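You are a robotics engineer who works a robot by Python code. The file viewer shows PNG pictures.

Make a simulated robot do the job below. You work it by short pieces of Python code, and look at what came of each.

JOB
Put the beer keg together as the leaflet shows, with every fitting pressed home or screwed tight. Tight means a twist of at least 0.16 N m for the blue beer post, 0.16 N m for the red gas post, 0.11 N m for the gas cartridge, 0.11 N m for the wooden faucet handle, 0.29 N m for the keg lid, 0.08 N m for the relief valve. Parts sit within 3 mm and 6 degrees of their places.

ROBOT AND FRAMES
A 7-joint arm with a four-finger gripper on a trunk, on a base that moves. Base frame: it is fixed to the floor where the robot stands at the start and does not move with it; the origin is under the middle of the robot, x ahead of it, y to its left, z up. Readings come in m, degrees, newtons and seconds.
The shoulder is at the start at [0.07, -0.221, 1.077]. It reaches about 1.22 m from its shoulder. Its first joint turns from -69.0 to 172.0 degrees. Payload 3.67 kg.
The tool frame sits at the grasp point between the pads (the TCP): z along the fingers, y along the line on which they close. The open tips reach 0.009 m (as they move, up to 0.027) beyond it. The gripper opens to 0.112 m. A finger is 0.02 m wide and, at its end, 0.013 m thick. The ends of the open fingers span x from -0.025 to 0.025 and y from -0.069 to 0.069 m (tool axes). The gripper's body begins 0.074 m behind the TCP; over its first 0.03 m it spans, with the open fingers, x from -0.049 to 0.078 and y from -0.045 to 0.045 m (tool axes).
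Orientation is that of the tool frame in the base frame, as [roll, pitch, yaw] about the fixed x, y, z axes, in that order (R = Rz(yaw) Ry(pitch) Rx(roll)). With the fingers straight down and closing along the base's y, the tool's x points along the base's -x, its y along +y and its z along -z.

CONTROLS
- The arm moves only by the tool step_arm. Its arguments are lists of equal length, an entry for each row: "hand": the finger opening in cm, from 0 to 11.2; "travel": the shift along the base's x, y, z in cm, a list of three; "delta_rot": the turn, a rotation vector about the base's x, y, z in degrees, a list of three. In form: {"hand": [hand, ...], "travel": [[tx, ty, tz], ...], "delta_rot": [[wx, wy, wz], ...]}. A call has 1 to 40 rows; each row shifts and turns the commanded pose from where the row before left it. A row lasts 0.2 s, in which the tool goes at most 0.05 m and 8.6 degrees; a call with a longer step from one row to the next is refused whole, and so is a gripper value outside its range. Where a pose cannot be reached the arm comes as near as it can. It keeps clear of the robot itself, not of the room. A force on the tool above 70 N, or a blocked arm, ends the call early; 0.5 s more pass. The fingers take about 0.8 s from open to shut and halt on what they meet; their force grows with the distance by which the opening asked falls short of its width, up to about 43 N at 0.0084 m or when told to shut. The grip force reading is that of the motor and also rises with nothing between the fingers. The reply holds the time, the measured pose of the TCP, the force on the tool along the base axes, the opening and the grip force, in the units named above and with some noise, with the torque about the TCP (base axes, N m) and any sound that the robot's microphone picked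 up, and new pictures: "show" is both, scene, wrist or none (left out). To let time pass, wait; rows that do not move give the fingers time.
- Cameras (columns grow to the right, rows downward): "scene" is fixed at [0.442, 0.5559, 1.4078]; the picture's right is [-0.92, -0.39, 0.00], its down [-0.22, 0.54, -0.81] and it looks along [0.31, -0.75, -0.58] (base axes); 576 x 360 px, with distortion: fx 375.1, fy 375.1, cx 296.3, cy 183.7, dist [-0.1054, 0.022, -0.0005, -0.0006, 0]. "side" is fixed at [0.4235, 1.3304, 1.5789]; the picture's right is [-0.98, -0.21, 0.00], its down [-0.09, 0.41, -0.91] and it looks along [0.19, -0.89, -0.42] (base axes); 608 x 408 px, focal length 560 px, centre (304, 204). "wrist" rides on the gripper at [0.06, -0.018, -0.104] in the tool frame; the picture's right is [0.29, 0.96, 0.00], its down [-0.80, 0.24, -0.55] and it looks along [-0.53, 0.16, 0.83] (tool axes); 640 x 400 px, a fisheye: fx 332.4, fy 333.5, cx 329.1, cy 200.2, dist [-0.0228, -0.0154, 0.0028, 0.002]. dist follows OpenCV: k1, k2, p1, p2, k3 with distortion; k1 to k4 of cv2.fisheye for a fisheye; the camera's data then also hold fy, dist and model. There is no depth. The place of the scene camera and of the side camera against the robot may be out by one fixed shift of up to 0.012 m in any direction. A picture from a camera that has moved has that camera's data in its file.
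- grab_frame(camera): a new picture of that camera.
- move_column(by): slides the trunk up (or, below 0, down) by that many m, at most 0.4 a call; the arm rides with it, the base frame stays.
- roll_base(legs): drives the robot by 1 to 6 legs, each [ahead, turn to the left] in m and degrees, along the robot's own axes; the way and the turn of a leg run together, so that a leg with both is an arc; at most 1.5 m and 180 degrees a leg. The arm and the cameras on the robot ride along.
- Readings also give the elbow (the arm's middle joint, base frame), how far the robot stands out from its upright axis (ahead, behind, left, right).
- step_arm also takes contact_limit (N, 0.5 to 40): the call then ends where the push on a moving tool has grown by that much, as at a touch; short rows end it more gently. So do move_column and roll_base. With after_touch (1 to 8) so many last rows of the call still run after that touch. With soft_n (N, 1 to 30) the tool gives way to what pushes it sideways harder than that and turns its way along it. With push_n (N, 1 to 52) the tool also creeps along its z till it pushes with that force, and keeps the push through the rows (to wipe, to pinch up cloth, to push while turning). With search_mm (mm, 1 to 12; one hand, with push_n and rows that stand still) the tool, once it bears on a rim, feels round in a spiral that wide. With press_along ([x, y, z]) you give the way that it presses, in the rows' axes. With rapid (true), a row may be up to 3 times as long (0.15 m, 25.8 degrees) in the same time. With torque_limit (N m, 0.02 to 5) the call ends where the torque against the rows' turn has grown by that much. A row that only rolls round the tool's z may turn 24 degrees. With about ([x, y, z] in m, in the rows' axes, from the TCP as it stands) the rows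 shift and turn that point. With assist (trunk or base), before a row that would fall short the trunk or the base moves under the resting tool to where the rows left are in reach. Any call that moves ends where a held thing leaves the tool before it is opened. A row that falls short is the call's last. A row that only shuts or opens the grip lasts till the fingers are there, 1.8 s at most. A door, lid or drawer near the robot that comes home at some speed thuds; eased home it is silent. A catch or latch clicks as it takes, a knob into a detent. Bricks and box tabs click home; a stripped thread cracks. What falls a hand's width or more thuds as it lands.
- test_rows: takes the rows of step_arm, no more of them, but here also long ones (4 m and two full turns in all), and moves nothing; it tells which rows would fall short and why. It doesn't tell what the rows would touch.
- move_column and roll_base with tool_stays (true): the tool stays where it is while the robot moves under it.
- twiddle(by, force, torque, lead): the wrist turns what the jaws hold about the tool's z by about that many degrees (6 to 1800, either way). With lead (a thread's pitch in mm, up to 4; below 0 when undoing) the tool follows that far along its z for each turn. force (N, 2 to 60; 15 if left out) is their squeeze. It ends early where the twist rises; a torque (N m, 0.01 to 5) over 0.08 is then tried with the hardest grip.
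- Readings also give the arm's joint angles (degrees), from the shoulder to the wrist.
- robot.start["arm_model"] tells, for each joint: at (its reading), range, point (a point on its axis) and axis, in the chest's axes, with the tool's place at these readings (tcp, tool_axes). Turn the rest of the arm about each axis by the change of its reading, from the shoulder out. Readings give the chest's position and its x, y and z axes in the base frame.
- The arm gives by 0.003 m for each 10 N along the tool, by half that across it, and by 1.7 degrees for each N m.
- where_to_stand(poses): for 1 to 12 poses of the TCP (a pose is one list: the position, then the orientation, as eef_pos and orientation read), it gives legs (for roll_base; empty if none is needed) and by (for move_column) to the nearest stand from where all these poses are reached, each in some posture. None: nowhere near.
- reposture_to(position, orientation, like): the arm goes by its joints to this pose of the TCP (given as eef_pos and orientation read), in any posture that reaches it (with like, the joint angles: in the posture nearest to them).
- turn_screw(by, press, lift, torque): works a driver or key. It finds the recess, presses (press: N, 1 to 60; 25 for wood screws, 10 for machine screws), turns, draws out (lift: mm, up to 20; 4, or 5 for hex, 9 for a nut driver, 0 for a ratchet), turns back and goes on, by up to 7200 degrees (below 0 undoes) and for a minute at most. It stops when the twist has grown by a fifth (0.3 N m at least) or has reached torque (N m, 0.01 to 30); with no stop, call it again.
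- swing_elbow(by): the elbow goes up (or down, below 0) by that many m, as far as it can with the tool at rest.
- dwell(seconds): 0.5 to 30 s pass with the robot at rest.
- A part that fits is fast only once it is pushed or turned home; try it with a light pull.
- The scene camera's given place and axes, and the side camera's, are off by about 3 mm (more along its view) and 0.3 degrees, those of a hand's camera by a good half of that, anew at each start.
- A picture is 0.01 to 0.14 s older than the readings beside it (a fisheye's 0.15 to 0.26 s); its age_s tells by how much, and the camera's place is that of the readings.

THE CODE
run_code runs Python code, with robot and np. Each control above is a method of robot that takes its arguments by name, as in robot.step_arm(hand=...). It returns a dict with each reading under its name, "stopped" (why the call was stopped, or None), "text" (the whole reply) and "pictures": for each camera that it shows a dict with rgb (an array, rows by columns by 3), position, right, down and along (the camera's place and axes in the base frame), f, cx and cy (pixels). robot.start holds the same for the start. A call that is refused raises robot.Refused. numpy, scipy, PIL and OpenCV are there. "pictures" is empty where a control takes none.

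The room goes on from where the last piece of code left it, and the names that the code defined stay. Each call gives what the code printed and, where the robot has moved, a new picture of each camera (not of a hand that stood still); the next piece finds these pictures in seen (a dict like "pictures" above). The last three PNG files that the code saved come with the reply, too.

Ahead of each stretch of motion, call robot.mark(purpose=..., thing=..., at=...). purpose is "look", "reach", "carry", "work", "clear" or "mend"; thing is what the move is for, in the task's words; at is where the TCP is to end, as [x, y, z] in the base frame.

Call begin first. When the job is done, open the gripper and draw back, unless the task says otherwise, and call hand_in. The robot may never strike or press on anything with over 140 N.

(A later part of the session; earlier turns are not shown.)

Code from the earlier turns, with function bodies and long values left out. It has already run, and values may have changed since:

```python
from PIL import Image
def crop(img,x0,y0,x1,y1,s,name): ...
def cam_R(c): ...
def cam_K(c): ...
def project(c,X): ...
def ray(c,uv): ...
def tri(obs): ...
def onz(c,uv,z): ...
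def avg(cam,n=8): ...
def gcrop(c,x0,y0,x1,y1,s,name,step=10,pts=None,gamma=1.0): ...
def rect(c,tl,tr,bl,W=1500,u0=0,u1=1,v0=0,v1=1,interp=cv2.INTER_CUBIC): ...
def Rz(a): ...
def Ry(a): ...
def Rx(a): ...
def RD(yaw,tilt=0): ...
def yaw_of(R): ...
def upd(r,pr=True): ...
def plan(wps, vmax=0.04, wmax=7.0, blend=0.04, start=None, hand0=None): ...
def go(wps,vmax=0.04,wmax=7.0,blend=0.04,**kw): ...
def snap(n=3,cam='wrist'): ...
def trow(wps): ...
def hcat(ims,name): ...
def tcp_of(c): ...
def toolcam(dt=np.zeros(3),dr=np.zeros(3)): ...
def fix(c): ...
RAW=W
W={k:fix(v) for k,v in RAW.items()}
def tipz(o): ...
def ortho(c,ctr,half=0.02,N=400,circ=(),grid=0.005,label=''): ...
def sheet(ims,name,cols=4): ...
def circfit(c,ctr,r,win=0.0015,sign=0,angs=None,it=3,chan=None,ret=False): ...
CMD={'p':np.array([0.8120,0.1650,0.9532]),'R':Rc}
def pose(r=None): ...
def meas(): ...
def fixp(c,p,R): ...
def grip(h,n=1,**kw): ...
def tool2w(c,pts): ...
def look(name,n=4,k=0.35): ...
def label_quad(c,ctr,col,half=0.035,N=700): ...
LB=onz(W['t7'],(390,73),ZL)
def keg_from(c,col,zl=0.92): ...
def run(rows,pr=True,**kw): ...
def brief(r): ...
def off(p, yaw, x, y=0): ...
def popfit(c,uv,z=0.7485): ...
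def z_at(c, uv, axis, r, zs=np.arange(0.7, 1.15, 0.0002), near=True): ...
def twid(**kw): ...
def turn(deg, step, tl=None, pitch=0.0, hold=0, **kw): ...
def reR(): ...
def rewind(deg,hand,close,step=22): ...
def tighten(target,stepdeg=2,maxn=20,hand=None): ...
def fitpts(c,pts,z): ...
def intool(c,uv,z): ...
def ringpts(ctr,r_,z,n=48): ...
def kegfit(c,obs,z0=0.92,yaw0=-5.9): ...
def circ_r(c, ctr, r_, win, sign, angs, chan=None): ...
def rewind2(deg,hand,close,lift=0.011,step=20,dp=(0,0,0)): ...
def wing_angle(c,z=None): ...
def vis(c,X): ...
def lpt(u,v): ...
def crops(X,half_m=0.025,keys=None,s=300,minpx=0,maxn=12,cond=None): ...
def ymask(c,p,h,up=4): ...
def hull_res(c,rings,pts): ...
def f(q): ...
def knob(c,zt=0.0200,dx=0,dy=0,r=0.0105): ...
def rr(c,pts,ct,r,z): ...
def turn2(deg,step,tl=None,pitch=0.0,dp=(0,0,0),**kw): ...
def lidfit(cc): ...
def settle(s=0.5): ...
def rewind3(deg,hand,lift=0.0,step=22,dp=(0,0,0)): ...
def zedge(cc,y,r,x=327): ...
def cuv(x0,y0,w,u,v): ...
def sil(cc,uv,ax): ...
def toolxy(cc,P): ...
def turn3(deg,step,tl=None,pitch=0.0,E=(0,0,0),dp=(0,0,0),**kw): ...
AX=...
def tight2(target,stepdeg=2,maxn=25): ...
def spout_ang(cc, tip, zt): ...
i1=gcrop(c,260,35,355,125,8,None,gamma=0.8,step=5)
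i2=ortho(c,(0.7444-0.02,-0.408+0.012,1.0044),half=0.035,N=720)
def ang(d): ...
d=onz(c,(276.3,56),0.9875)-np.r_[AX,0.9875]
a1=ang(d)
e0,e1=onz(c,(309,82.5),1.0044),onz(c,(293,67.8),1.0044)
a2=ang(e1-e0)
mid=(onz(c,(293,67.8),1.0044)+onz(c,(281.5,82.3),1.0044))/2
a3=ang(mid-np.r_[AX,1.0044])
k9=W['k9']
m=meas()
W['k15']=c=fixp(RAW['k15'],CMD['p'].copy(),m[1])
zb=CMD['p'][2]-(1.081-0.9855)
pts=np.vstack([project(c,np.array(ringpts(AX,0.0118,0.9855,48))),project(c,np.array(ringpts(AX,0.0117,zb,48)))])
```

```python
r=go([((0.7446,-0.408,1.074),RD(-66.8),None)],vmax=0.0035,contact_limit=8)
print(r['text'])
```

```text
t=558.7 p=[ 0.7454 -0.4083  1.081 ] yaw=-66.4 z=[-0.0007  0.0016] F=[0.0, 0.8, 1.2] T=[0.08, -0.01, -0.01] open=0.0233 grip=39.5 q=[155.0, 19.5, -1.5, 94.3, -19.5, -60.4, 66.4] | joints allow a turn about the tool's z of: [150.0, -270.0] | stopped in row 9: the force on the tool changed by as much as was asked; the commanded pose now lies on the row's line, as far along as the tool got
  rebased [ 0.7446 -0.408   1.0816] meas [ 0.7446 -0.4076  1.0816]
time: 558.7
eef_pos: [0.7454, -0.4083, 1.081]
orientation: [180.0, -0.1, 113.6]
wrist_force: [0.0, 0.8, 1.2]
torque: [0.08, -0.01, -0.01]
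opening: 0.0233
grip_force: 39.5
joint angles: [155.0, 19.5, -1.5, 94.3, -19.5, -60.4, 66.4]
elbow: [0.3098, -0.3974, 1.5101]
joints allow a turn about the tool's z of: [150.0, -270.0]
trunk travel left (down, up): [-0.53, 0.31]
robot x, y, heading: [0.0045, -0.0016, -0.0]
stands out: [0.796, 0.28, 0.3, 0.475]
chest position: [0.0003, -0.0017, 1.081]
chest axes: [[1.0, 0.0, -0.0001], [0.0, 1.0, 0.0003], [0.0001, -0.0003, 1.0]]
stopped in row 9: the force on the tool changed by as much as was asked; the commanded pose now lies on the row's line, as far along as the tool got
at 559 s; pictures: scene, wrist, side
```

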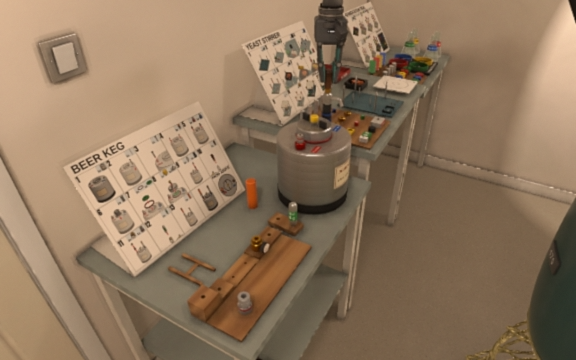

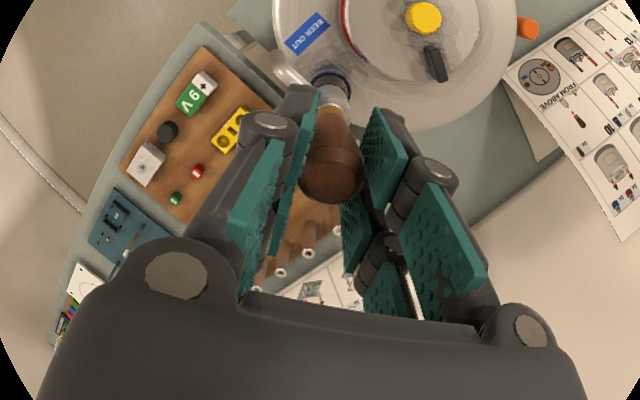

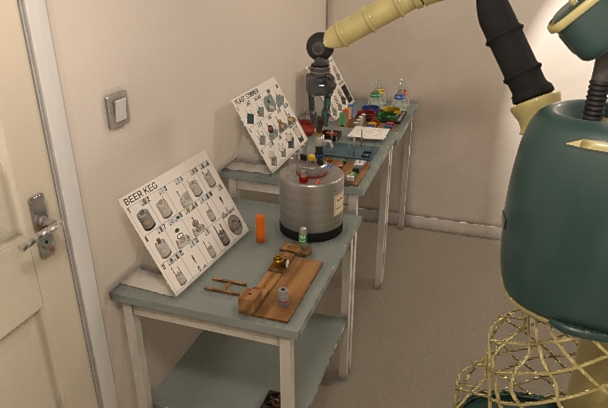

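```python
z0=meas()[0][2]
r=run({'hand':[1.2]*6,'travel':[[0,0,-0.25]]*4+[[0,0,0]]*2,'delta_rot':[[0,0,0]]*6})
print(z0,meas()[0][2])
c=look('k16',n=8,k=0.0); hcat([gcrop(W[k],295,45,365,125,9,None,gamma=0.7,step=5) for k in ['k14','k16']],'a.png')
cc=W['f2']
def on_x(cc,uv,x):
    o,d=ray(cc,uv); o=cc['R'].T@(o-cc['P']); d=cc['R'].T@d; return ((o+d*(x-o[0])/d[0])*1000).round(1)
gcrop(cc,220,75,500,325,4,'b.png',gamma=0.8)
```

```text
t=560.0 p=[ 0.7456 -0.4069  1.0805] yaw=-66.4 z=[ 0.0046 -0.0018] F=[0.4, -1.2, 21.3] T=[-0.02, -0.05, -0.04] open=0.0233 grip=39.4 q=[154.9, 19.3, -1.6, 94.4, -19.5, -60.0, 66.4] | mean force: [-0.76, -0.47, 21.44] | joints allow a turn about the tool's z of: [150.0, -270.0]
1.0816169919394127 1.0805322402228552
k16 at [ 0.7446 -0.408   1.0716] meas-cmd mm [0.3 1.5 8.9] rot [-0.12 -0.24  0.36]
at 560 s; pictures: scene, wrist, side, a.png, b.png
```

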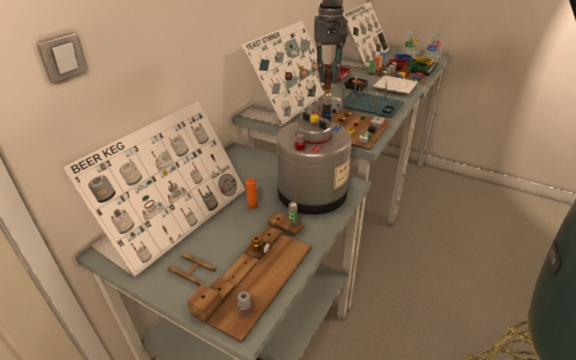

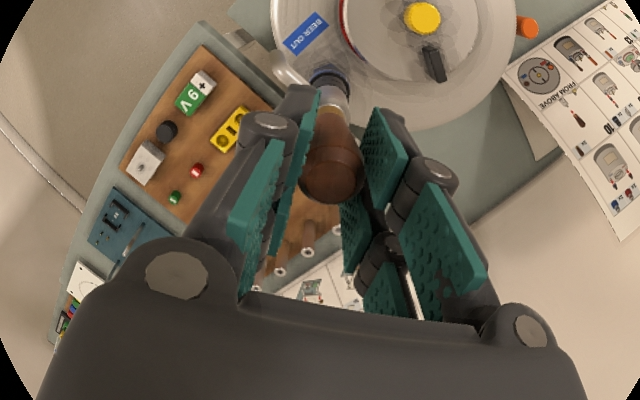

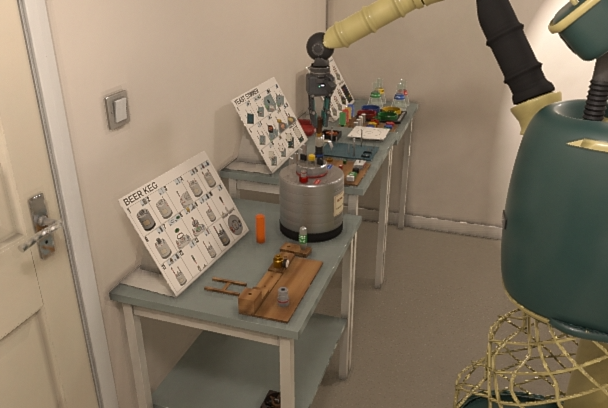

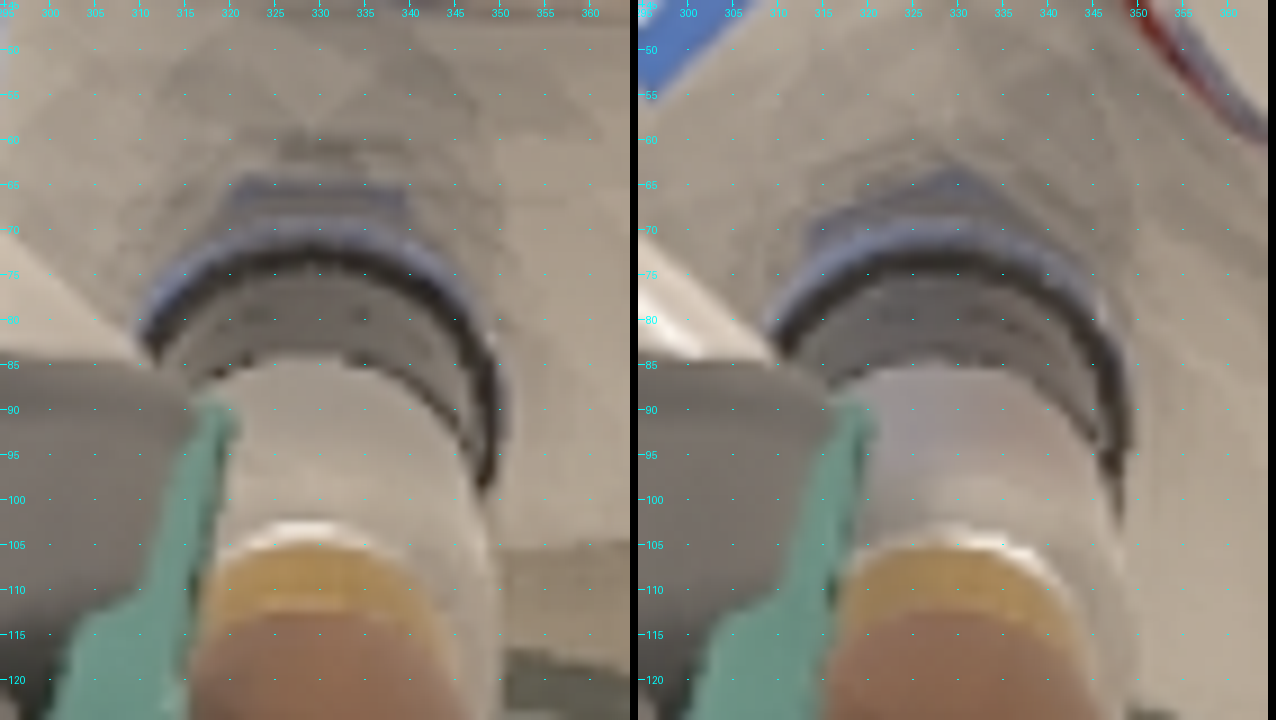

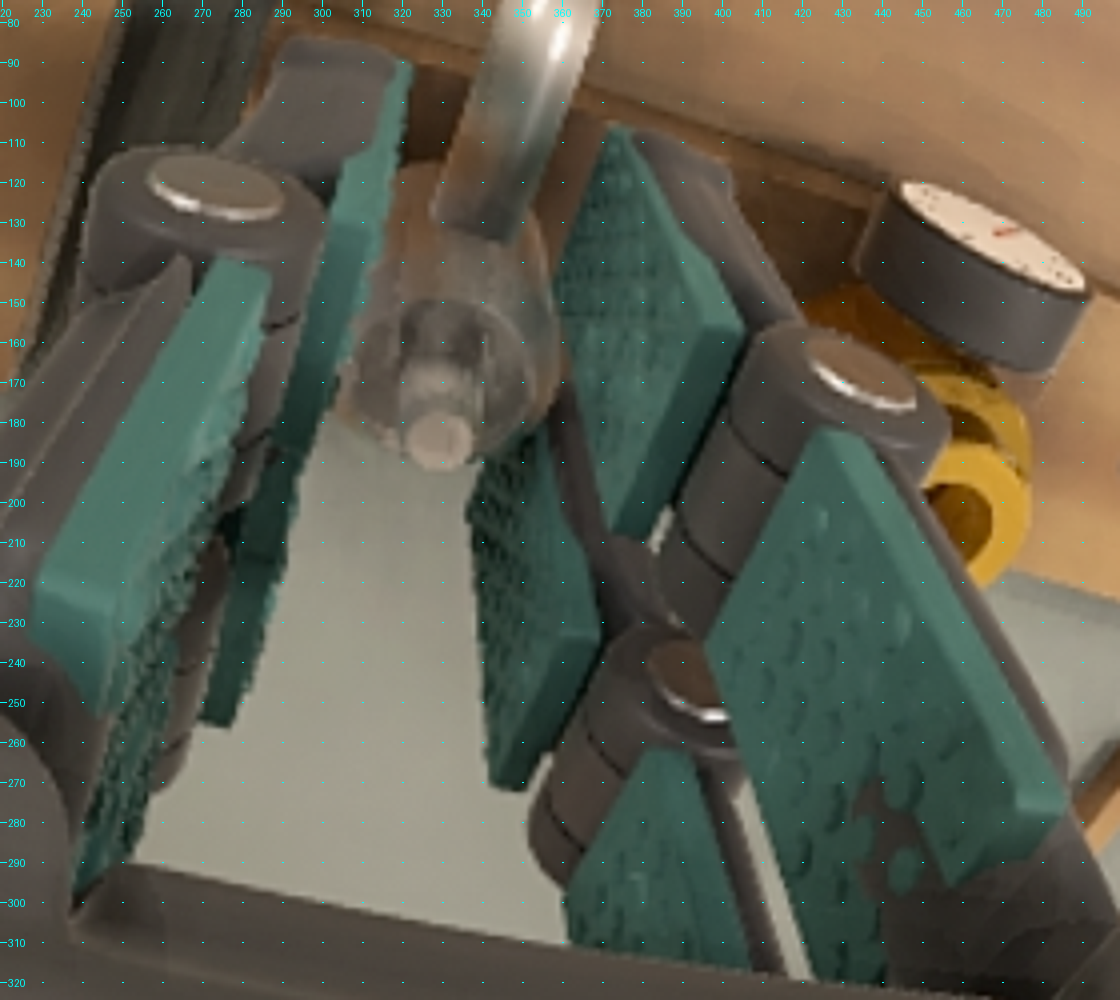

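```python
for nm,uv in (('R dist tip',(372,106)),('R dist top',(395.5,156)),('R prox low',(423,182.5)),('R prox up',(474,276)),('L dist tip',(322.5,90)),('L dist top',(315,133)),('L prox low',(287,143)),('L prox up',(249,224))):
    print(nm,on_x(cc,uv,0.02515))
print('inner', on_x(cc,(395.5,237),0.00515), on_x(cc,(372,208),0.00515))
r=run({'hand':[1.2]*4,'travel':[[0,0,0.5],[0,0,0.4],[0,0,0.3],[0,0,0]],'delta_rot':[[0,0,0]]*4}); settle(); print(meas()[0],CMD['p'])
c=look('k17',n=8,k=0.0); hcat([gcrop(W[k],295,45,365,125,9,None,gamma=0.7,step=5) for k in ['k16','k17']],'a.png')
```

```text
R dist tip [25.2 10.2 24.9]
R dist top [ 25.2  11.7 -20.2]
R prox low [ 25.2  17.4 -32. ]
R prox up [ 25.2  20.4 -64.3]
L dist tip [ 25.2 -10.6  26.8]
L dist top [ 25.2 -11.8 -20.3]
L prox low [ 25.2 -18.4 -31. ]
L prox up [ 25.2 -21.  -63.4]
inner [  5.2  18.4 -30.3] [  5.2  12.3 -18.1]
t=560.9 p=[ 0.7454 -0.4082  1.0815] yaw=-66.4 z=[0.0002 0.0039] F=[1.3, 1.7, -2.7] T=[0.15, -0.08, -0.03] open=0.0233 grip=39.1 q=[155.1, 19.4, -1.6, 94.3, -19.2, -60.5, 66.2] | joints allow a turn about the tool's z of: [140.0, -270.0]
t=561.4 p=[ 0.7452 -0.4083  1.0818] yaw=-66.4 z=[0.0018 0.0046] F=[0.0, 1.7, -1.6] T=[0.15, -0.09, 0.0] open=0.0233 grip=38.9 q=[155.1, 19.4, -1.6, 94.3, -19.2, -60.4, 66.2] | mean force: [0.71, 0.83, -1.54]
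[ 0.7449 -0.4079  1.0825] [ 0.7446 -0.408   1.0836]
k17 at [ 0.7446 -0.408   1.0836] meas-cmd mm [ 0.2  0.1 -1.1] rot [ 0.28 -0.06  0.39]
at 561 s; pictures: scene, wrist, side, a.png
```

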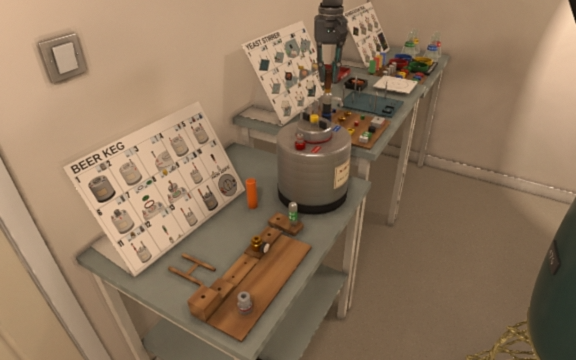

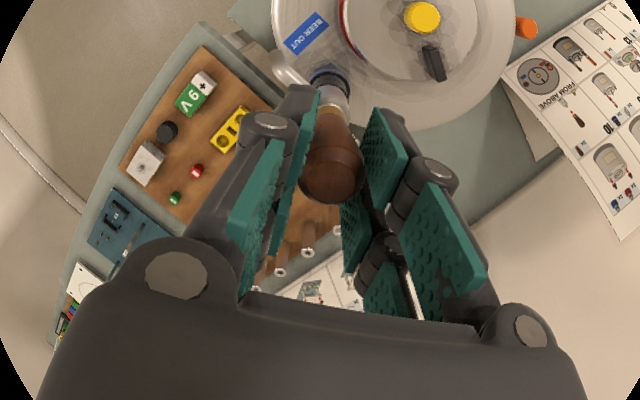

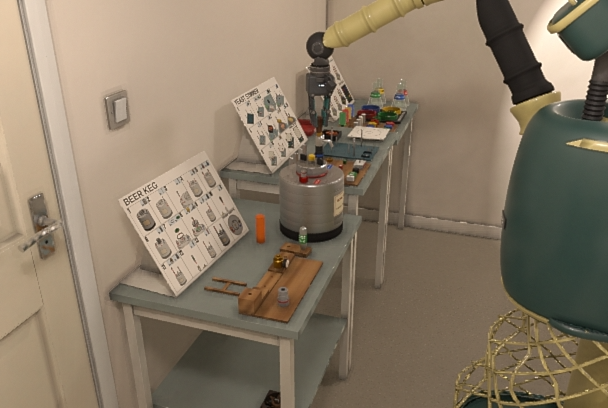

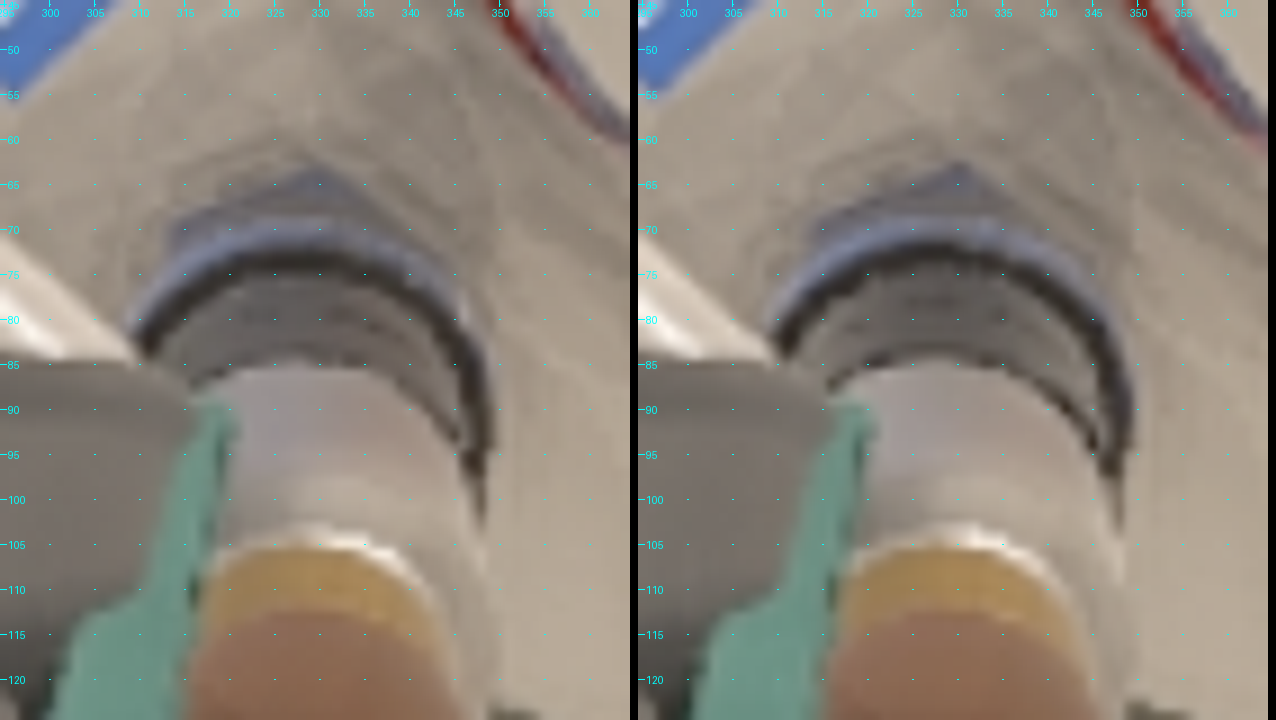

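```python
r=go([((0.7446,-0.408,1.125),RD(-67.3),None)],vmax=0.02)
r=go([((0.7446,-0.4079,1.099),RD(-67.3),None)],vmax=0.015)
r=go([((0.7446,-0.4079,1.074),RD(-67.3),None)],vmax=0.004,contact_limit=8)
print(r['text'])
```

```text
t=563.3 p=[ 0.7437 -0.4089  1.1223] yaw=-66.9 z=[-0. -0.] F=[0.4, -0.4, -1.0] T=[-0.03, 0.03, -0.03] open=0.0233 grip=39.3 q=[156.9, 18.9, -1.3, 92.1, -18.8, -64.5, 66.4] | joints allow a turn about the tool's z of: [140.0, -270.0]
t=564.6 p=[ 0.7464 -0.4069  1.098 ] yaw=-66.9 z=[-0. -0.] F=[-0.4, 0.7, -1.7] T=[0.01, 0.0, -0.02] open=0.0233 grip=39.7 q=[155.7, 19.0, -1.7, 93.5, -18.9, -61.9, 66.4] | joints allow a turn about the tool's z of: [140.0, -270.0]
t=566.4 p=[ 0.7454 -0.4075  1.0813] yaw=-66.9 z=[-0. -0.] F=[0.3, -0.7, -1.1] T=[0.0, -0.04, -0.03] open=0.0233 grip=39.6 q=[155.0, 18.9, -2.0, 94.4, -18.8, -60.1, 66.4] | joints allow a turn about the tool's z of: [140.0, -270.0] | stopped in row 7: the force on the tool changed by as much as was asked; the commanded pose now lies on the row's line, as far along as the tool got
  rebased [ 0.7446 -0.4079  1.0817] meas [ 0.7446 -0.4073  1.0817]
time: 566.4
eef_pos: [0.7454, -0.4075, 1.0813]
orientation: [-180.0, 0.0, 113.1]
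wrist_force: [0.3, -0.7, -1.1]
torque: [0.0, -0.04, -0.03]
opening: 0.0233
grip_force: 39.6
joint angles: [155.0, 18.9, -2.0, 94.4, -18.8, -60.1, 66.4]
elbow: [0.3112, -0.3922, 1.5128]
joints allow a turn about the tool's z of: [140.0, -270.0]
trunk travel left (down, up): [-0.531, 0.309]
robot x, y, heading: [0.0045, -0.0016, -0.0]
stands out: [0.796, 0.28, 0.3, 0.471]
chest position: [-0.0006, -0.0, 1.0809]
chest axes: [[1.0, 0.0, -0.0002], [0.0, 1.0, 0.0005], [0.0002, -0.0005, 1.0]]
stopped in row 7: the force on the tool changed by as much as was asked; the commanded pose now lies on the row's line, as far along as the tool got
at 566 s; pictures: scene, wrist, side
```

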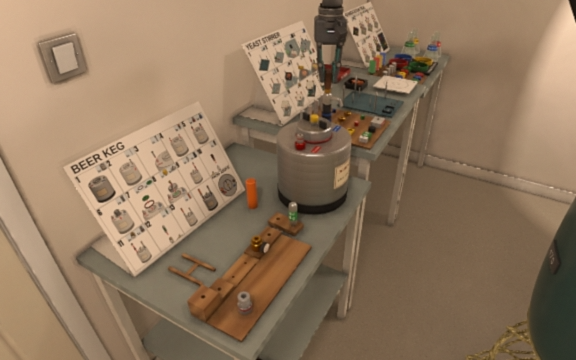

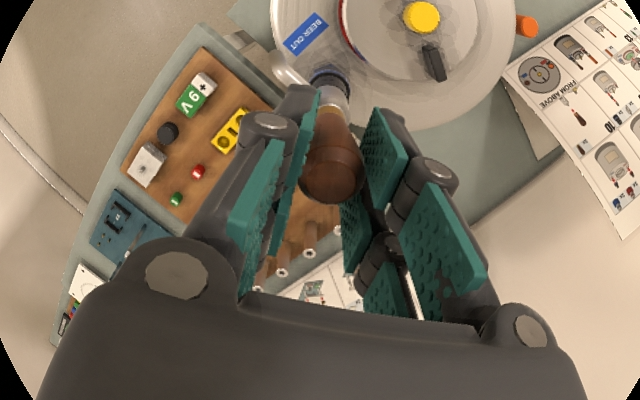

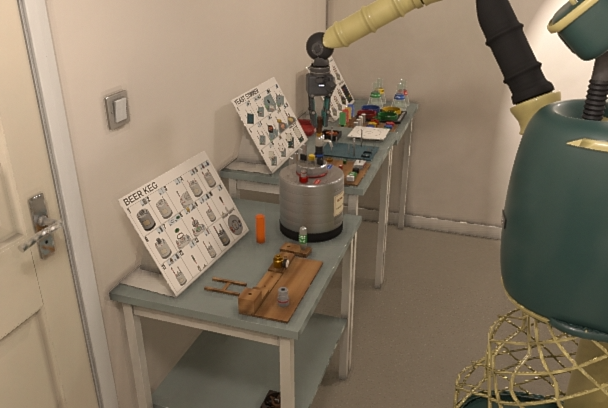

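```python
robot.mark(purpose="mend",thing="faucet",at=[0.7444,-0.408,1.026])
grip(3.3,pr=False)
go([((0.7445,-0.4080,1.055),RD(-5.9),3.3),((0.7445,-0.4080,1.0262),RD(-5.9),3.1)],vmax=0.012,wmax=8,blend=0.005)
r=grip(1.2,n=2)
c=look('k18',n=6,k=0.0); Image.fromarray(c['rgb']).resize((1280,800),Image.BICUBIC).save('a.png')
if r['opening']<0.0225:
    r=run({'hand':[1.2]*6,'travel':[[0,0,-0.25]]*4+[[0,0,0]]*2,'delta_rot':[[0,0,0]]*6}); print(r['text'])
```

```text
t=569.9 p=[ 0.7439 -0.4076  1.0276] yaw=-5.5 z=[-0.0019 -0.0016] F=[-0.4, -0.8, 0.2] T=[-0.02, 0.01, -0.02] open=0.0318 grip=0.0 q=[151.1, 31.4, 9.7, 96.9, -37.5, -61.1, 19.2] | joints allow a turn about the tool's z of: [210.0, -210.0]
t=570.6 p=[ 0.7444 -0.4081  1.0275] yaw=-5.4 z=[-0. -0.] F=[1.3, 1.0, 0.9] T=[0.01, -0.07, 0.04] open=0.0213 grip=37.2 q=[151.2, 31.5, 9.7, 96.9, -37.6, -61.0, 19.1] | mean force: [0.64, 0.27, 0.15] | joints allow a turn about the tool's z of: [210.0, -210.0] | heard: snap
k18 at [ 0.7445 -0.408   1.0262] meas-cmd mm [-0.1 -0.2  1.1] rot [0.   0.04 0.46]
t=571.9 p=[ 0.7443 -0.4075  1.0273] yaw=-5.5 z=[ 0.0031 -0.0038] F=[-1.1, -2.0, 24.5] T=[-0.15, 0.04, 0.03] open=0.0213 grip=37.2 q=[151.0, 31.2, 9.6, 96.9, -37.6, -60.7, 19.1] | mean force: [-0.54, -1.84, 23.66] | joints allow a turn about the tool's z of: [210.0, -210.0]
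time: 571.9
eef_pos: [0.7443, -0.4075, 1.0273]
orientation: [-179.8, 0.2, 174.5]
wrist_force: [-1.1, -2.0, 24.5]
mean force: [-0.54, -1.84, 23.66]
torque: [-0.15, 0.04, 0.03]
opening: 0.0213
grip_force: 37.2
joint angles: [151.0, 31.2, 9.6, 96.9, -37.6, -60.7, 19.1]
elbow: [0.3201, -0.4865, 1.4556]
joints allow a turn about the tool's z of: [210.0, -210.0]
trunk travel left (down, up): [-0.531, 0.309]
robot x, y, heading: [0.0045, -0.0016, -0.0]
stands out: [0.803, 0.28, 0.3, 0.573]
chest position: [-0.0014, -0.0004, 1.0824]
chest axes: [[1.0, 0.0, 0.0014], [0.0, 1.0, -0.0003], [-0.0014, 0.0003, 1.0]]
at 572 s; pictures: scene, wrist, side, a.png
```

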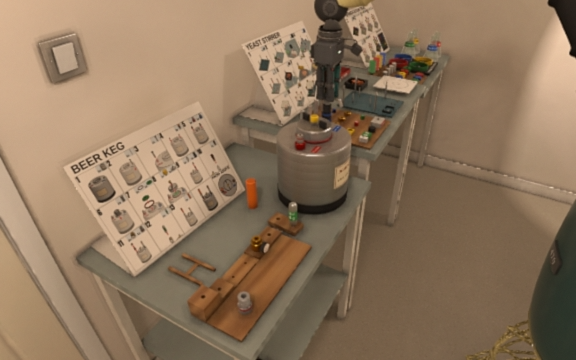

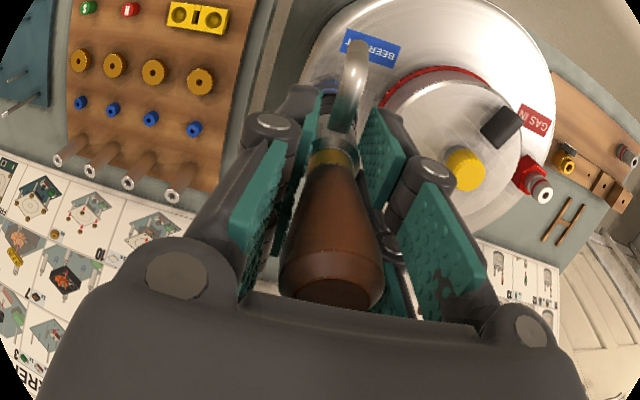

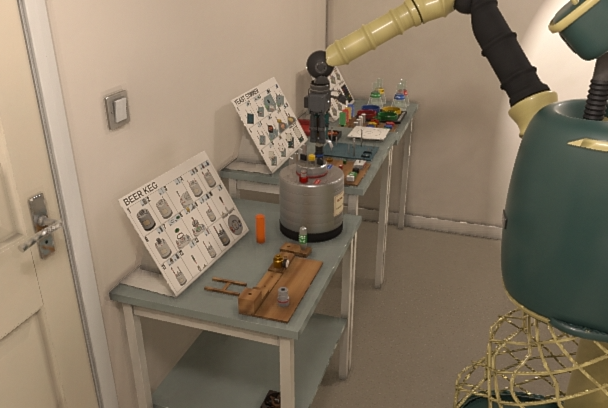

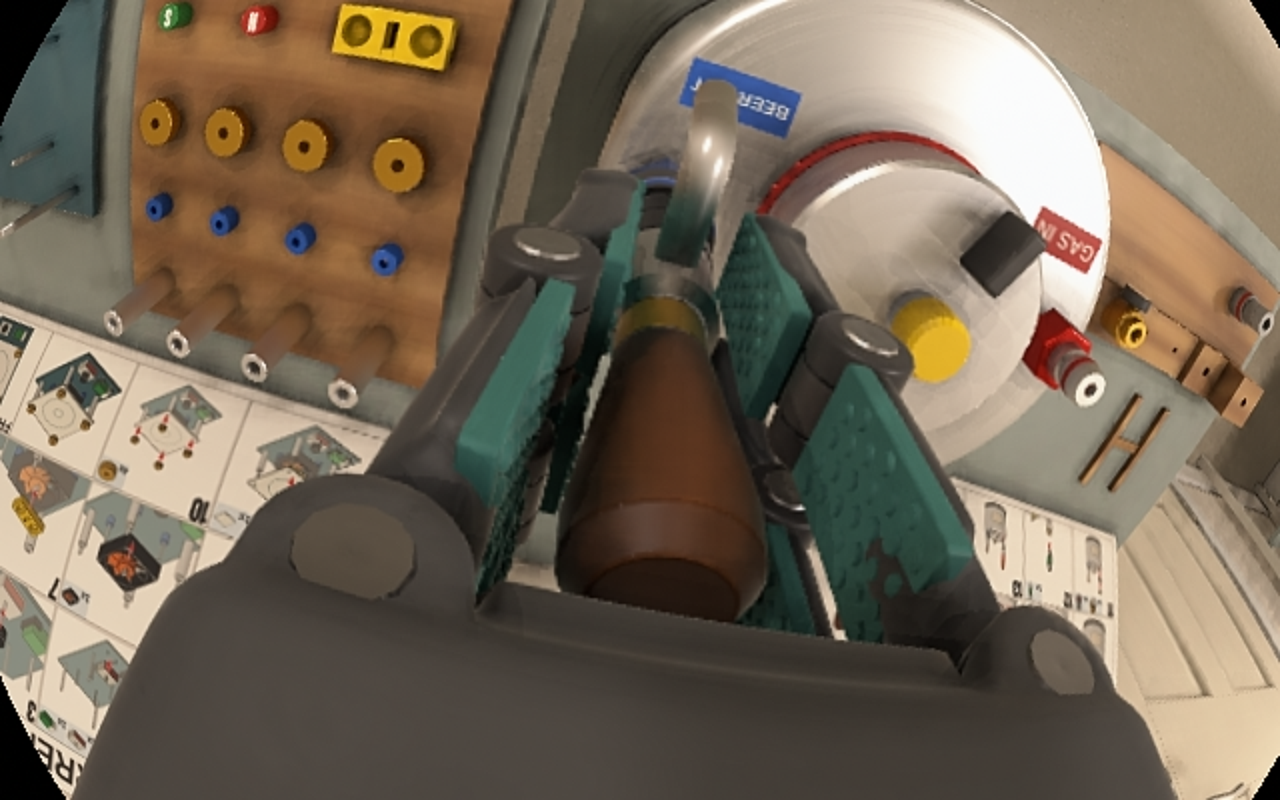

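```python
r=run({'hand':[1.2]*3,'travel':[[0,0,0.6],[0,0,0.55],[0,0,0]],'delta_rot':[[0,0,0]]*3})
robot.mark(purpose="reach",thing="wooden faucet handle",at=[0.7444,-0.408,1.084])
grip(3.2,pr=False)
go([((0.7444,-0.4080,1.084),RD(-5.9),3.2)],vmax=0.02)
r=grip(1.4,n=2)
r=run({'hand':[1.4]*3,'travel':[[0,0,-0.25],[0,0,0],[0,0,0]],'delta_rot':[[0,0,0]]*3})
c=look('k19',n=6,k=0.0); gcrop(c,290,25,380,215,5,'a.png',gamma=0.8)
```

```text
t=572.6 p=[ 0.7448 -0.4081  1.026 ] yaw=-5.5 z=[-0.0052  0.0005] F=[-1.1, -0.1, 0.4] T=[-0.01, 0.04, 0.01] open=0.0213 grip=36.7 q=[151.0, 31.2, 9.6, 96.6, -37.1, -61.2, 18.8] | joints allow a turn about the tool's z of: [210.0, -210.0]
t=574.6 p=[ 0.7448 -0.4089  1.0847] yaw=-5.5 z=[-0.0035  0.0003] F=[0.6, 0.3, 0.6] T=[0.01, 0.0, 0.02] open=0.0324 grip=0.1 q=[154.0, 30.9, 10.6, 94.1, -35.6, -66.6, 17.7] | joints allow a turn about the tool's z of: [210.0, -210.0]
t=575.4 p=[ 0.7448 -0.4087  1.0843] yaw=-5.5 z=[-0.0035  0.0003] F=[-0.5, -0.1, 0.6] T=[0.02, -0.02, 0.02] open=0.0234 grip=38.5 q=[154.0, 30.9, 10.6, 94.2, -35.6, -66.6, 17.7] | mean force: [0.52, -0.1, 0.5] | joints allow a turn about the tool's z of: [210.0, -210.0]
t=576.1 p=[ 0.7446 -0.4084  1.0843] yaw=-5.5 z=[-0.0036 -0.0014] F=[0.2, -0.9, 5.2] T=[-0.08, 0.03, -0.01] open=0.0234 grip=38.5 q=[154.0, 30.8, 10.5, 94.2, -35.6, -66.4, 17.8] | mean force: [0.5, -1.09, 4.85] | joints allow a turn about the tool's z of: [210.0, -210.0]
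k19 at [ 0.7444 -0.408   1.0815] meas-cmd mm [ 0.1 -0.5  2.5] rot [-0.12  0.27  0.36]
at 576 s; pictures: scene, wrist, side, a.png
```

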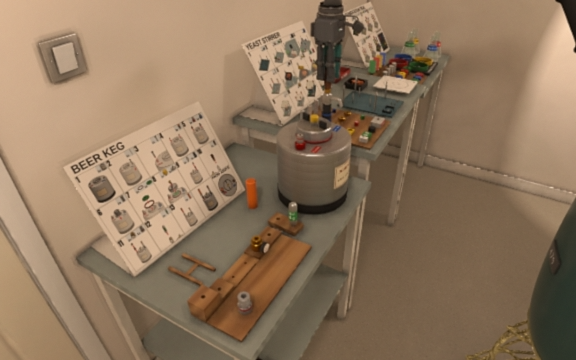

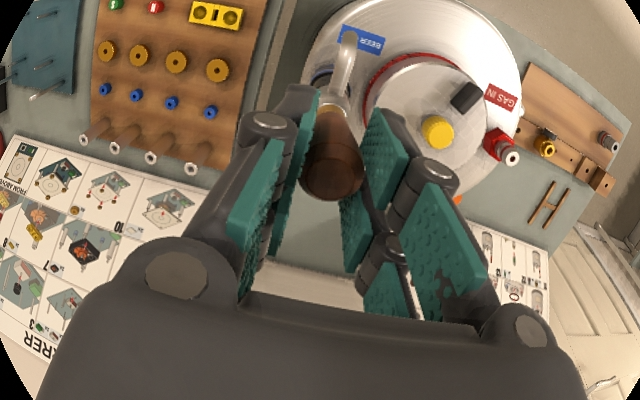

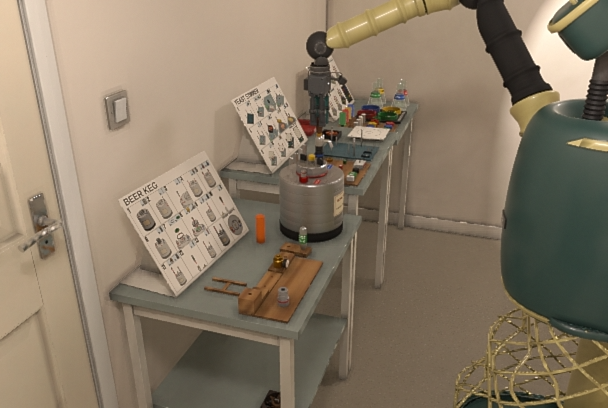

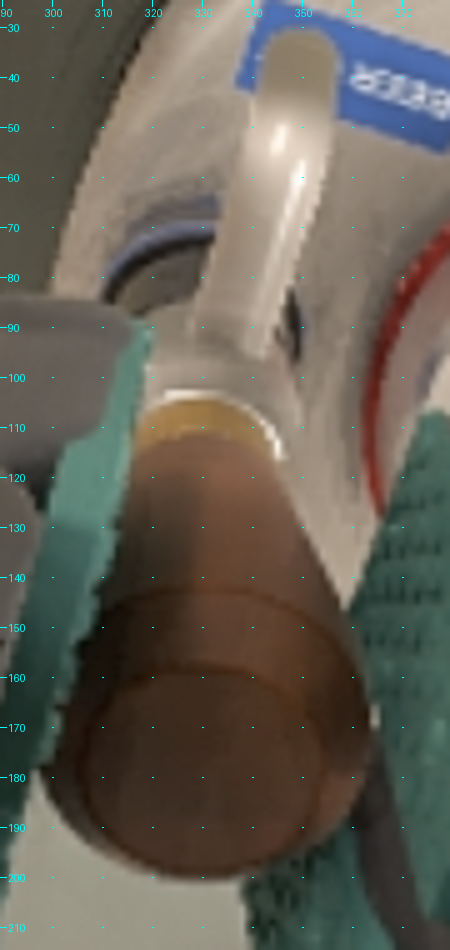

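```python
robot.mark(purpose="work",thing="wooden faucet handle",at=[0.7444,-0.408,1.084])
hist=[]; ims=[ortho(fixp(RAW['k19'],np.array([0.7444,-0.408,1.084]),RAW['k19']['meas'][1]),(0.7444-0.03,-0.408+0.003,1.0044),half=0.025,N=250,label='0')]
for i in range(8):
    r=run({'hand':[1.4]*2,'travel':[[0,0,0]]*2,'delta_rot':[[0,0,-0.75]]*2},pr=False); hist.append(r['torque'][2])
    cc=look('kt%d'%i,n=3,k=0.0); ims.append(ortho(fixp(RAW['kt%d'%i],np.array([0.7444,-0.408,1.084]),RAW['kt%d'%i]['meas'][1]),(0.7444-0.03,-0.408+0.003,1.0044),half=0.025,N=250,label=str(i+1)))
    ex=[l for l in r['text'].split('\n') if 'heard' in l or 'stopped' in l]
    if ex: print(ex); break
    if hist[-1]>0.2 or (len(hist)>1 and np.mean(hist[-2:])>=0.155): break
print(hist); brief(r); sheet(ims,'a.png',cols=5)
```

```text
kt0 at [ 0.7444 -0.408   1.0815] meas-cmd mm [0.  0.1 2.5] rot [-0.05  0.27  0.78]
['heard: pop']
[0.04]
t=576.7 p=[ 0.7447 -0.4079  1.0847] yaw=-6.6 z=[-0.0054 -0.0011] F=[-0.2, -0.1, 5.0] T=[-0.01, 0.02, 0.04] open=0.0234 grip=38.8 q=[154.1, 30.6, 10.3, 94.2, -35.3, -66.3, 18.7] | joints allow a turn about the tool's z of: [200.0, -210.0] | heard: pop
at 577 s; pictures: scene, wrist, side, a.png
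```

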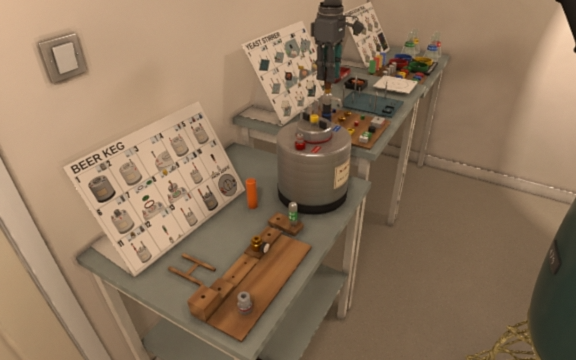

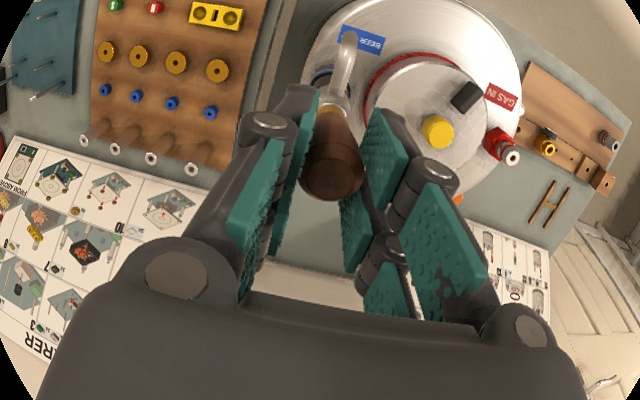

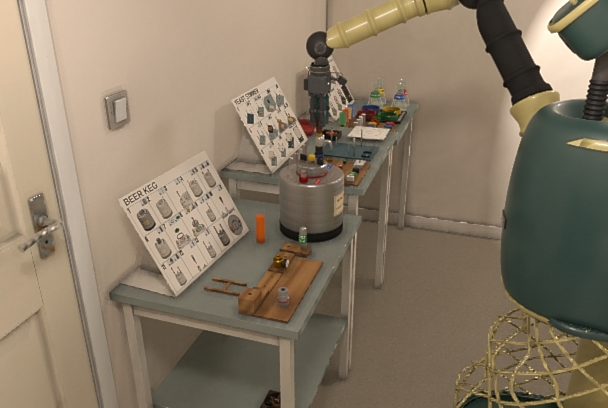

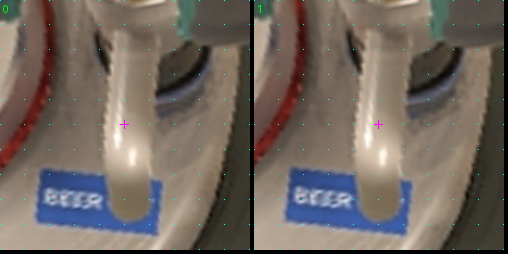

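```python
robot.mark(purpose="mend",thing="wooden faucet handle",at=[0.7444,-0.408,1.112])
c=W['k19']=fixp(RAW['k19'],np.array([0.7444,-0.408,1.084]),RAW['k19']['meas'][1])
for z in (1.084,1.086,1.088): print(z,circfit(c,(0.7444,-0.408,z),0.0085,win=0.0015))
run({'hand':[1.4,3.0],'travel':[[0,0,0.2],[0,0,0]],'delta_rot':[[0,0,0]]*2},pr=False)
go([((0.7444,-0.4080,1.119),RD(-5.9),3.0)],vmax=0.02,pr=False)
grip(0.7,pr=False)
r=go([((0.7444,-0.4080,1.107),RD(-5.9),None)],vmax=0.003,contact_limit=5)
c=look('k20',n=6,k=0.0); gcrop(c,290,25,380,215,5,'a.png',gamma=0.8)
```

```text
1.084 (array([ 0.7435, -0.408 ,  1.084 ]), np.float64(0.008915269986010143), 0.24448621817419955, 72)
1.086 (array([ 0.7424, -0.4083,  1.086 ]), np.float64(0.008741049482465037), 0.24308640474633542, 71)
1.088 (array([ 0.7449, -0.4075,  1.088 ]), np.float64(0.008772804387265607), 0.5885600572857674, 52)
t=580.7 p=[ 0.7455 -0.4087  1.1083] yaw=-5.1 z=[-0.0016  0.0019] F=[0.6, -0.5, 3.5] T=[0.02, -0.04, 0.03] open=0.0067 grip=0.1 q=[155.1, 30.7, 10.9, 92.9, -34.9, -68.7, 16.9] | joints allow a turn about the tool's z of: [200.0, -210.0]
k20 at [ 0.7444 -0.408   1.107 ] meas-cmd mm [ 0.1 -0.9  0.7] rot [0.16 0.14 0.73]
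at 581 s; pictures: scene, wrist, side, a.png
```

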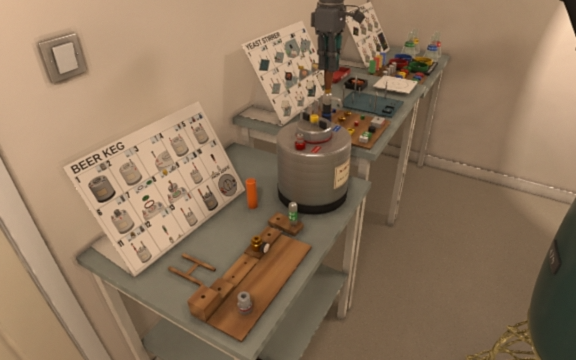

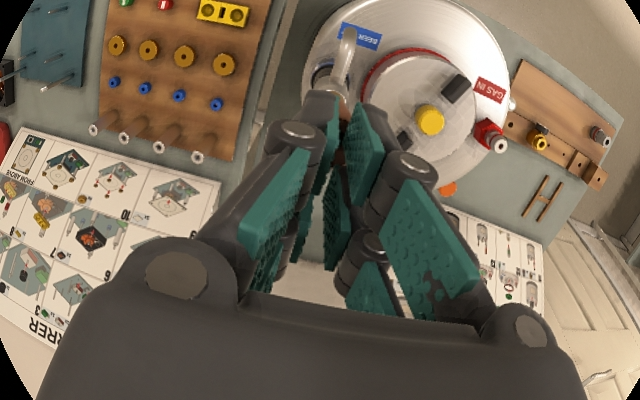

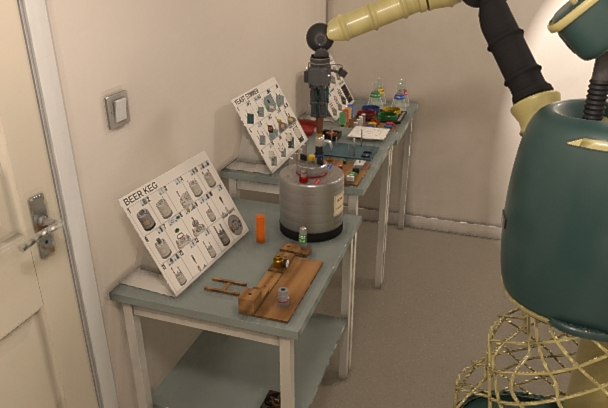

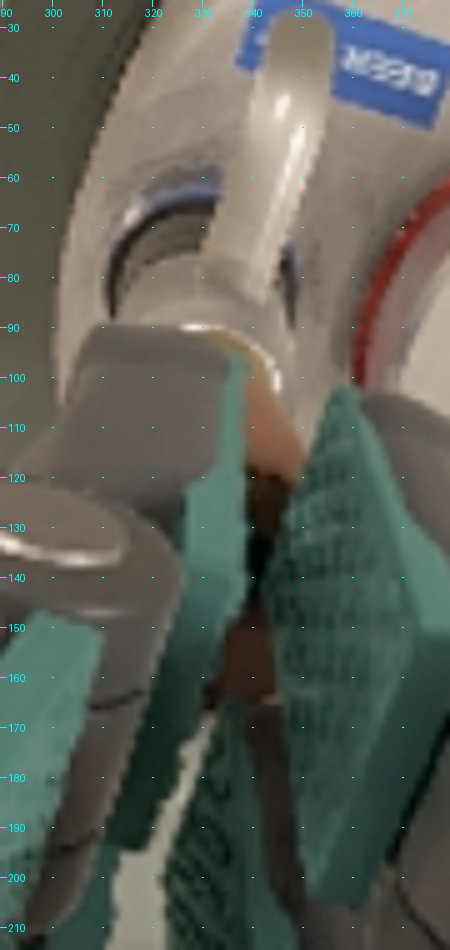

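```python
robot.mark(purpose="work",thing="wooden faucet handle",at=[0.7444,-0.408,1.108])
r=run({'hand':[0.7]*6,'travel':[[0,0,-0.3]]*5+[[0,0,0]],'delta_rot':[[0,0,0]]*6})
if 25<r['wrist_force'][2]<48 and np.hypot(*r['wrist_force'][:2])<6:
    r=run({'hand':[0.7]*12,'travel':[[0,0,0]]*12,'delta_rot':[[0,0,-1.5]]*12},torque_limit=0.145)
    print(r['text'])
    if r['stopped']:
        m=meas(); CMD['R']=m[1]; CMD['p']=m[0]
c=look('k21',n=6,k=0.0); gcrop(c,290,15,380,215,5,'a.png',gamma=0.8)
```

```text
t=581.9 p=[ 0.7449 -0.4065  1.1074] yaw=-5.1 z=[ 0.007  -0.0006] F=[0.1, -0.6, 31.5] T=[-0.08, 0.04, 0.03] open=0.0067 grip=0.0 q=[155.1, 30.5, 10.8, 93.1, -35.0, -67.9, 17.0] | joints allow a turn about the tool's z of: [210.0, -210.0]
t=587.6 p=[ 0.7452 -0.406   1.1072] yaw=-23.0 z=[0.0117 0.0007] F=[-0.9, 0.2, 31.5] T=[0.05, 0.1, 0.1] open=0.0067 grip=0.0 q=[155.7, 27.3, 7.2, 93.2, -30.7, -65.9, 31.6] | joints allow a turn about the tool's z of: [190.0, -220.0]
time: 587.6
eef_pos: [0.7452, -0.406, 1.1072]
orientation: [179.7, 0.6, 157.0]
wrist_force: [-0.9, 0.2, 31.5]
torque: [0.05, 0.1, 0.1]
opening: 0.0067
grip_force: 0.0
joint angles: [155.7, 27.3, 7.2, 93.2, -30.7, -65.9, 31.6]
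elbow: [0.2918, -0.4568, 1.4894]
joints allow a turn about the tool's z of: [190.0, -220.0]
trunk travel left (down, up): [-0.531, 0.309]
robot x, y, heading: [0.0045, -0.0016, -0.0]
stands out: [0.797, 0.28, 0.3, 0.537]
chest position: [-0.003, 0.0001, 1.0817]
chest axes: [[1.0, 0.0, 0.0018], [0.0, 1.0, -0.0009], [-0.0018, 0.0009, 1.0]]
k21 at [ 0.7444 -0.408   1.092 ] meas-cmd mm [-0.  2. 15.] rot [-0.   -0.57  0.87]
at 588 s; pictures: scene, wrist, side, a.png
```

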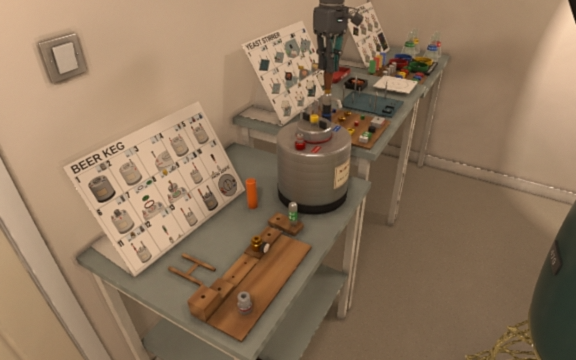

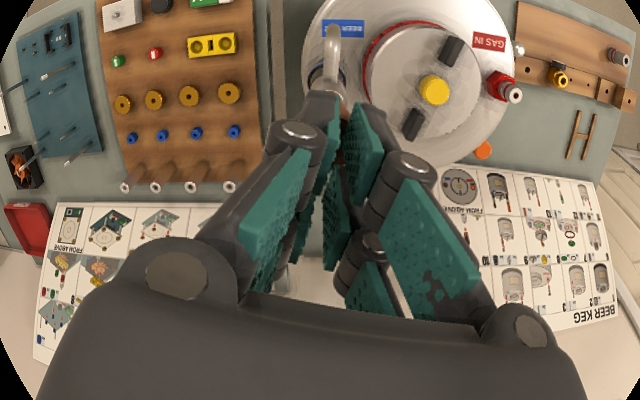

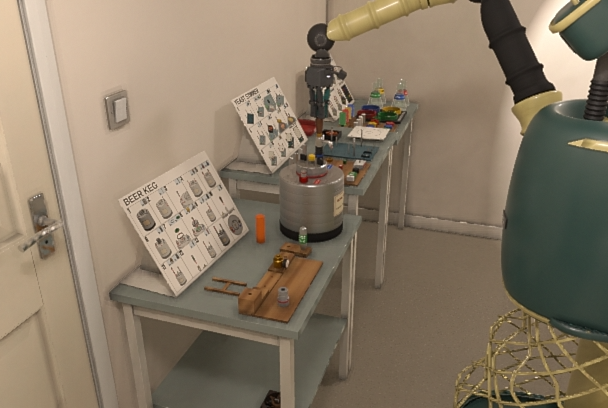

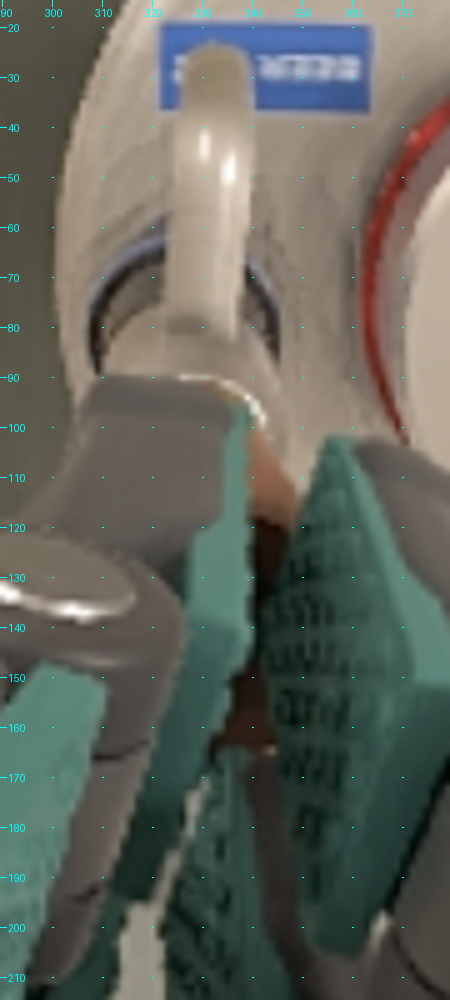

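```python
r=run({'hand':[0.7,0.7,0.7,1.5],'travel':[[0,0,0.6],[0,0,0.6],[0,0,0.5],[0,0,0]],'delta_rot':[[0,0,0]]*4})
r=run({'hand':[1.5]*7,'travel':[[0,0,-0.3]]*6+[[0,0,0]],'delta_rot':[[0,0,0]]*7})
if 24<r['wrist_force'][2]<48 and np.hypot(*r['wrist_force'][:2])<6 and r['opening']<0.022:
    r=run({'hand':[1.5]*10,'travel':[[0,0,-0.01]]*10,'delta_rot':[[0,0,-1.5]]*10},torque_limit=0.145)
    print(r['text'])
    if r['stopped']:
        m=meas(); CMD['R']=m[1]; CMD['p']=m[0]
c=look('k22',n=6,k=0.0); gcrop(c,280,15,380,215,5,'a.png',gamma=0.8)
```

```text
t=588.8 p=[ 0.7444 -0.4084  1.1088] yaw=-23.2 z=[0.0039 0.0002] F=[0.3, -0.2, -0.7] T=[-0.02, 0.01, 0.05] open=0.0147 grip=0.2 q=[155.9, 27.1, 7.0, 93.0, -30.3, -66.4, 31.6] | joints allow a turn about the tool's z of: [190.0, -220.0]
t=590.3 p=[ 0.7433 -0.4066  1.1063] yaw=-23.3 z=[0.0078 0.0004] F=[-1.1, 0.4, 30.1] T=[0.1, 0.12, -0.03] open=0.0167 grip=5.3 q=[155.7, 27.1, 6.8, 93.2, -30.3, -65.7, 31.5] | joints allow a turn about the tool's z of: [190.0, -220.0]
t=594.7 p=[ 0.7435 -0.4074  1.1045] yaw=-38.2 z=[ 0.0115 -0.0024] F=[0.4, 0.7, 30.9] T=[0.05, -0.02, 0.08] open=0.0179 grip=11.2 q=[156.0, 24.3, 3.9, 93.4, -26.7, -64.1, 43.8] | joints allow a turn about the tool's z of: [170.0, -240.0]
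time: 594.7
eef_pos: [0.7435, -0.4074, 1.1045]
orientation: [179.7, 0.6, 141.8]
wrist_force: [0.4, 0.7, 30.9]
torque: [0.05, -0.02, 0.08]
opening: 0.0179
grip_force: 11.2
joint angles: [156.0, 24.3, 3.9, 93.4, -26.7, -64.1, 43.8]
elbow: [0.2997, -0.433, 1.4995]
joints allow a turn about the tool's z of: [170.0, -240.0]
trunk travel left (down, up): [-0.531, 0.309]
robot x, y, heading: [0.0045, -0.0016, -0.0]
stands out: [0.795, 0.28, 0.3, 0.511]
chest position: [-0.0019, 0.001, 1.0813]
chest axes: [[1.0, 0.0, 0.0018], [0.0, 1.0, -0.0008], [-0.0018, 0.0008, 1.0]]
k22 at [ 0.7444 -0.408   1.09  ] meas-cmd mm [-0.9  1.1 14.6] rot [-0.18 -0.56  0.71]
at 595 s; pictures: scene, wrist, side, a.png
```

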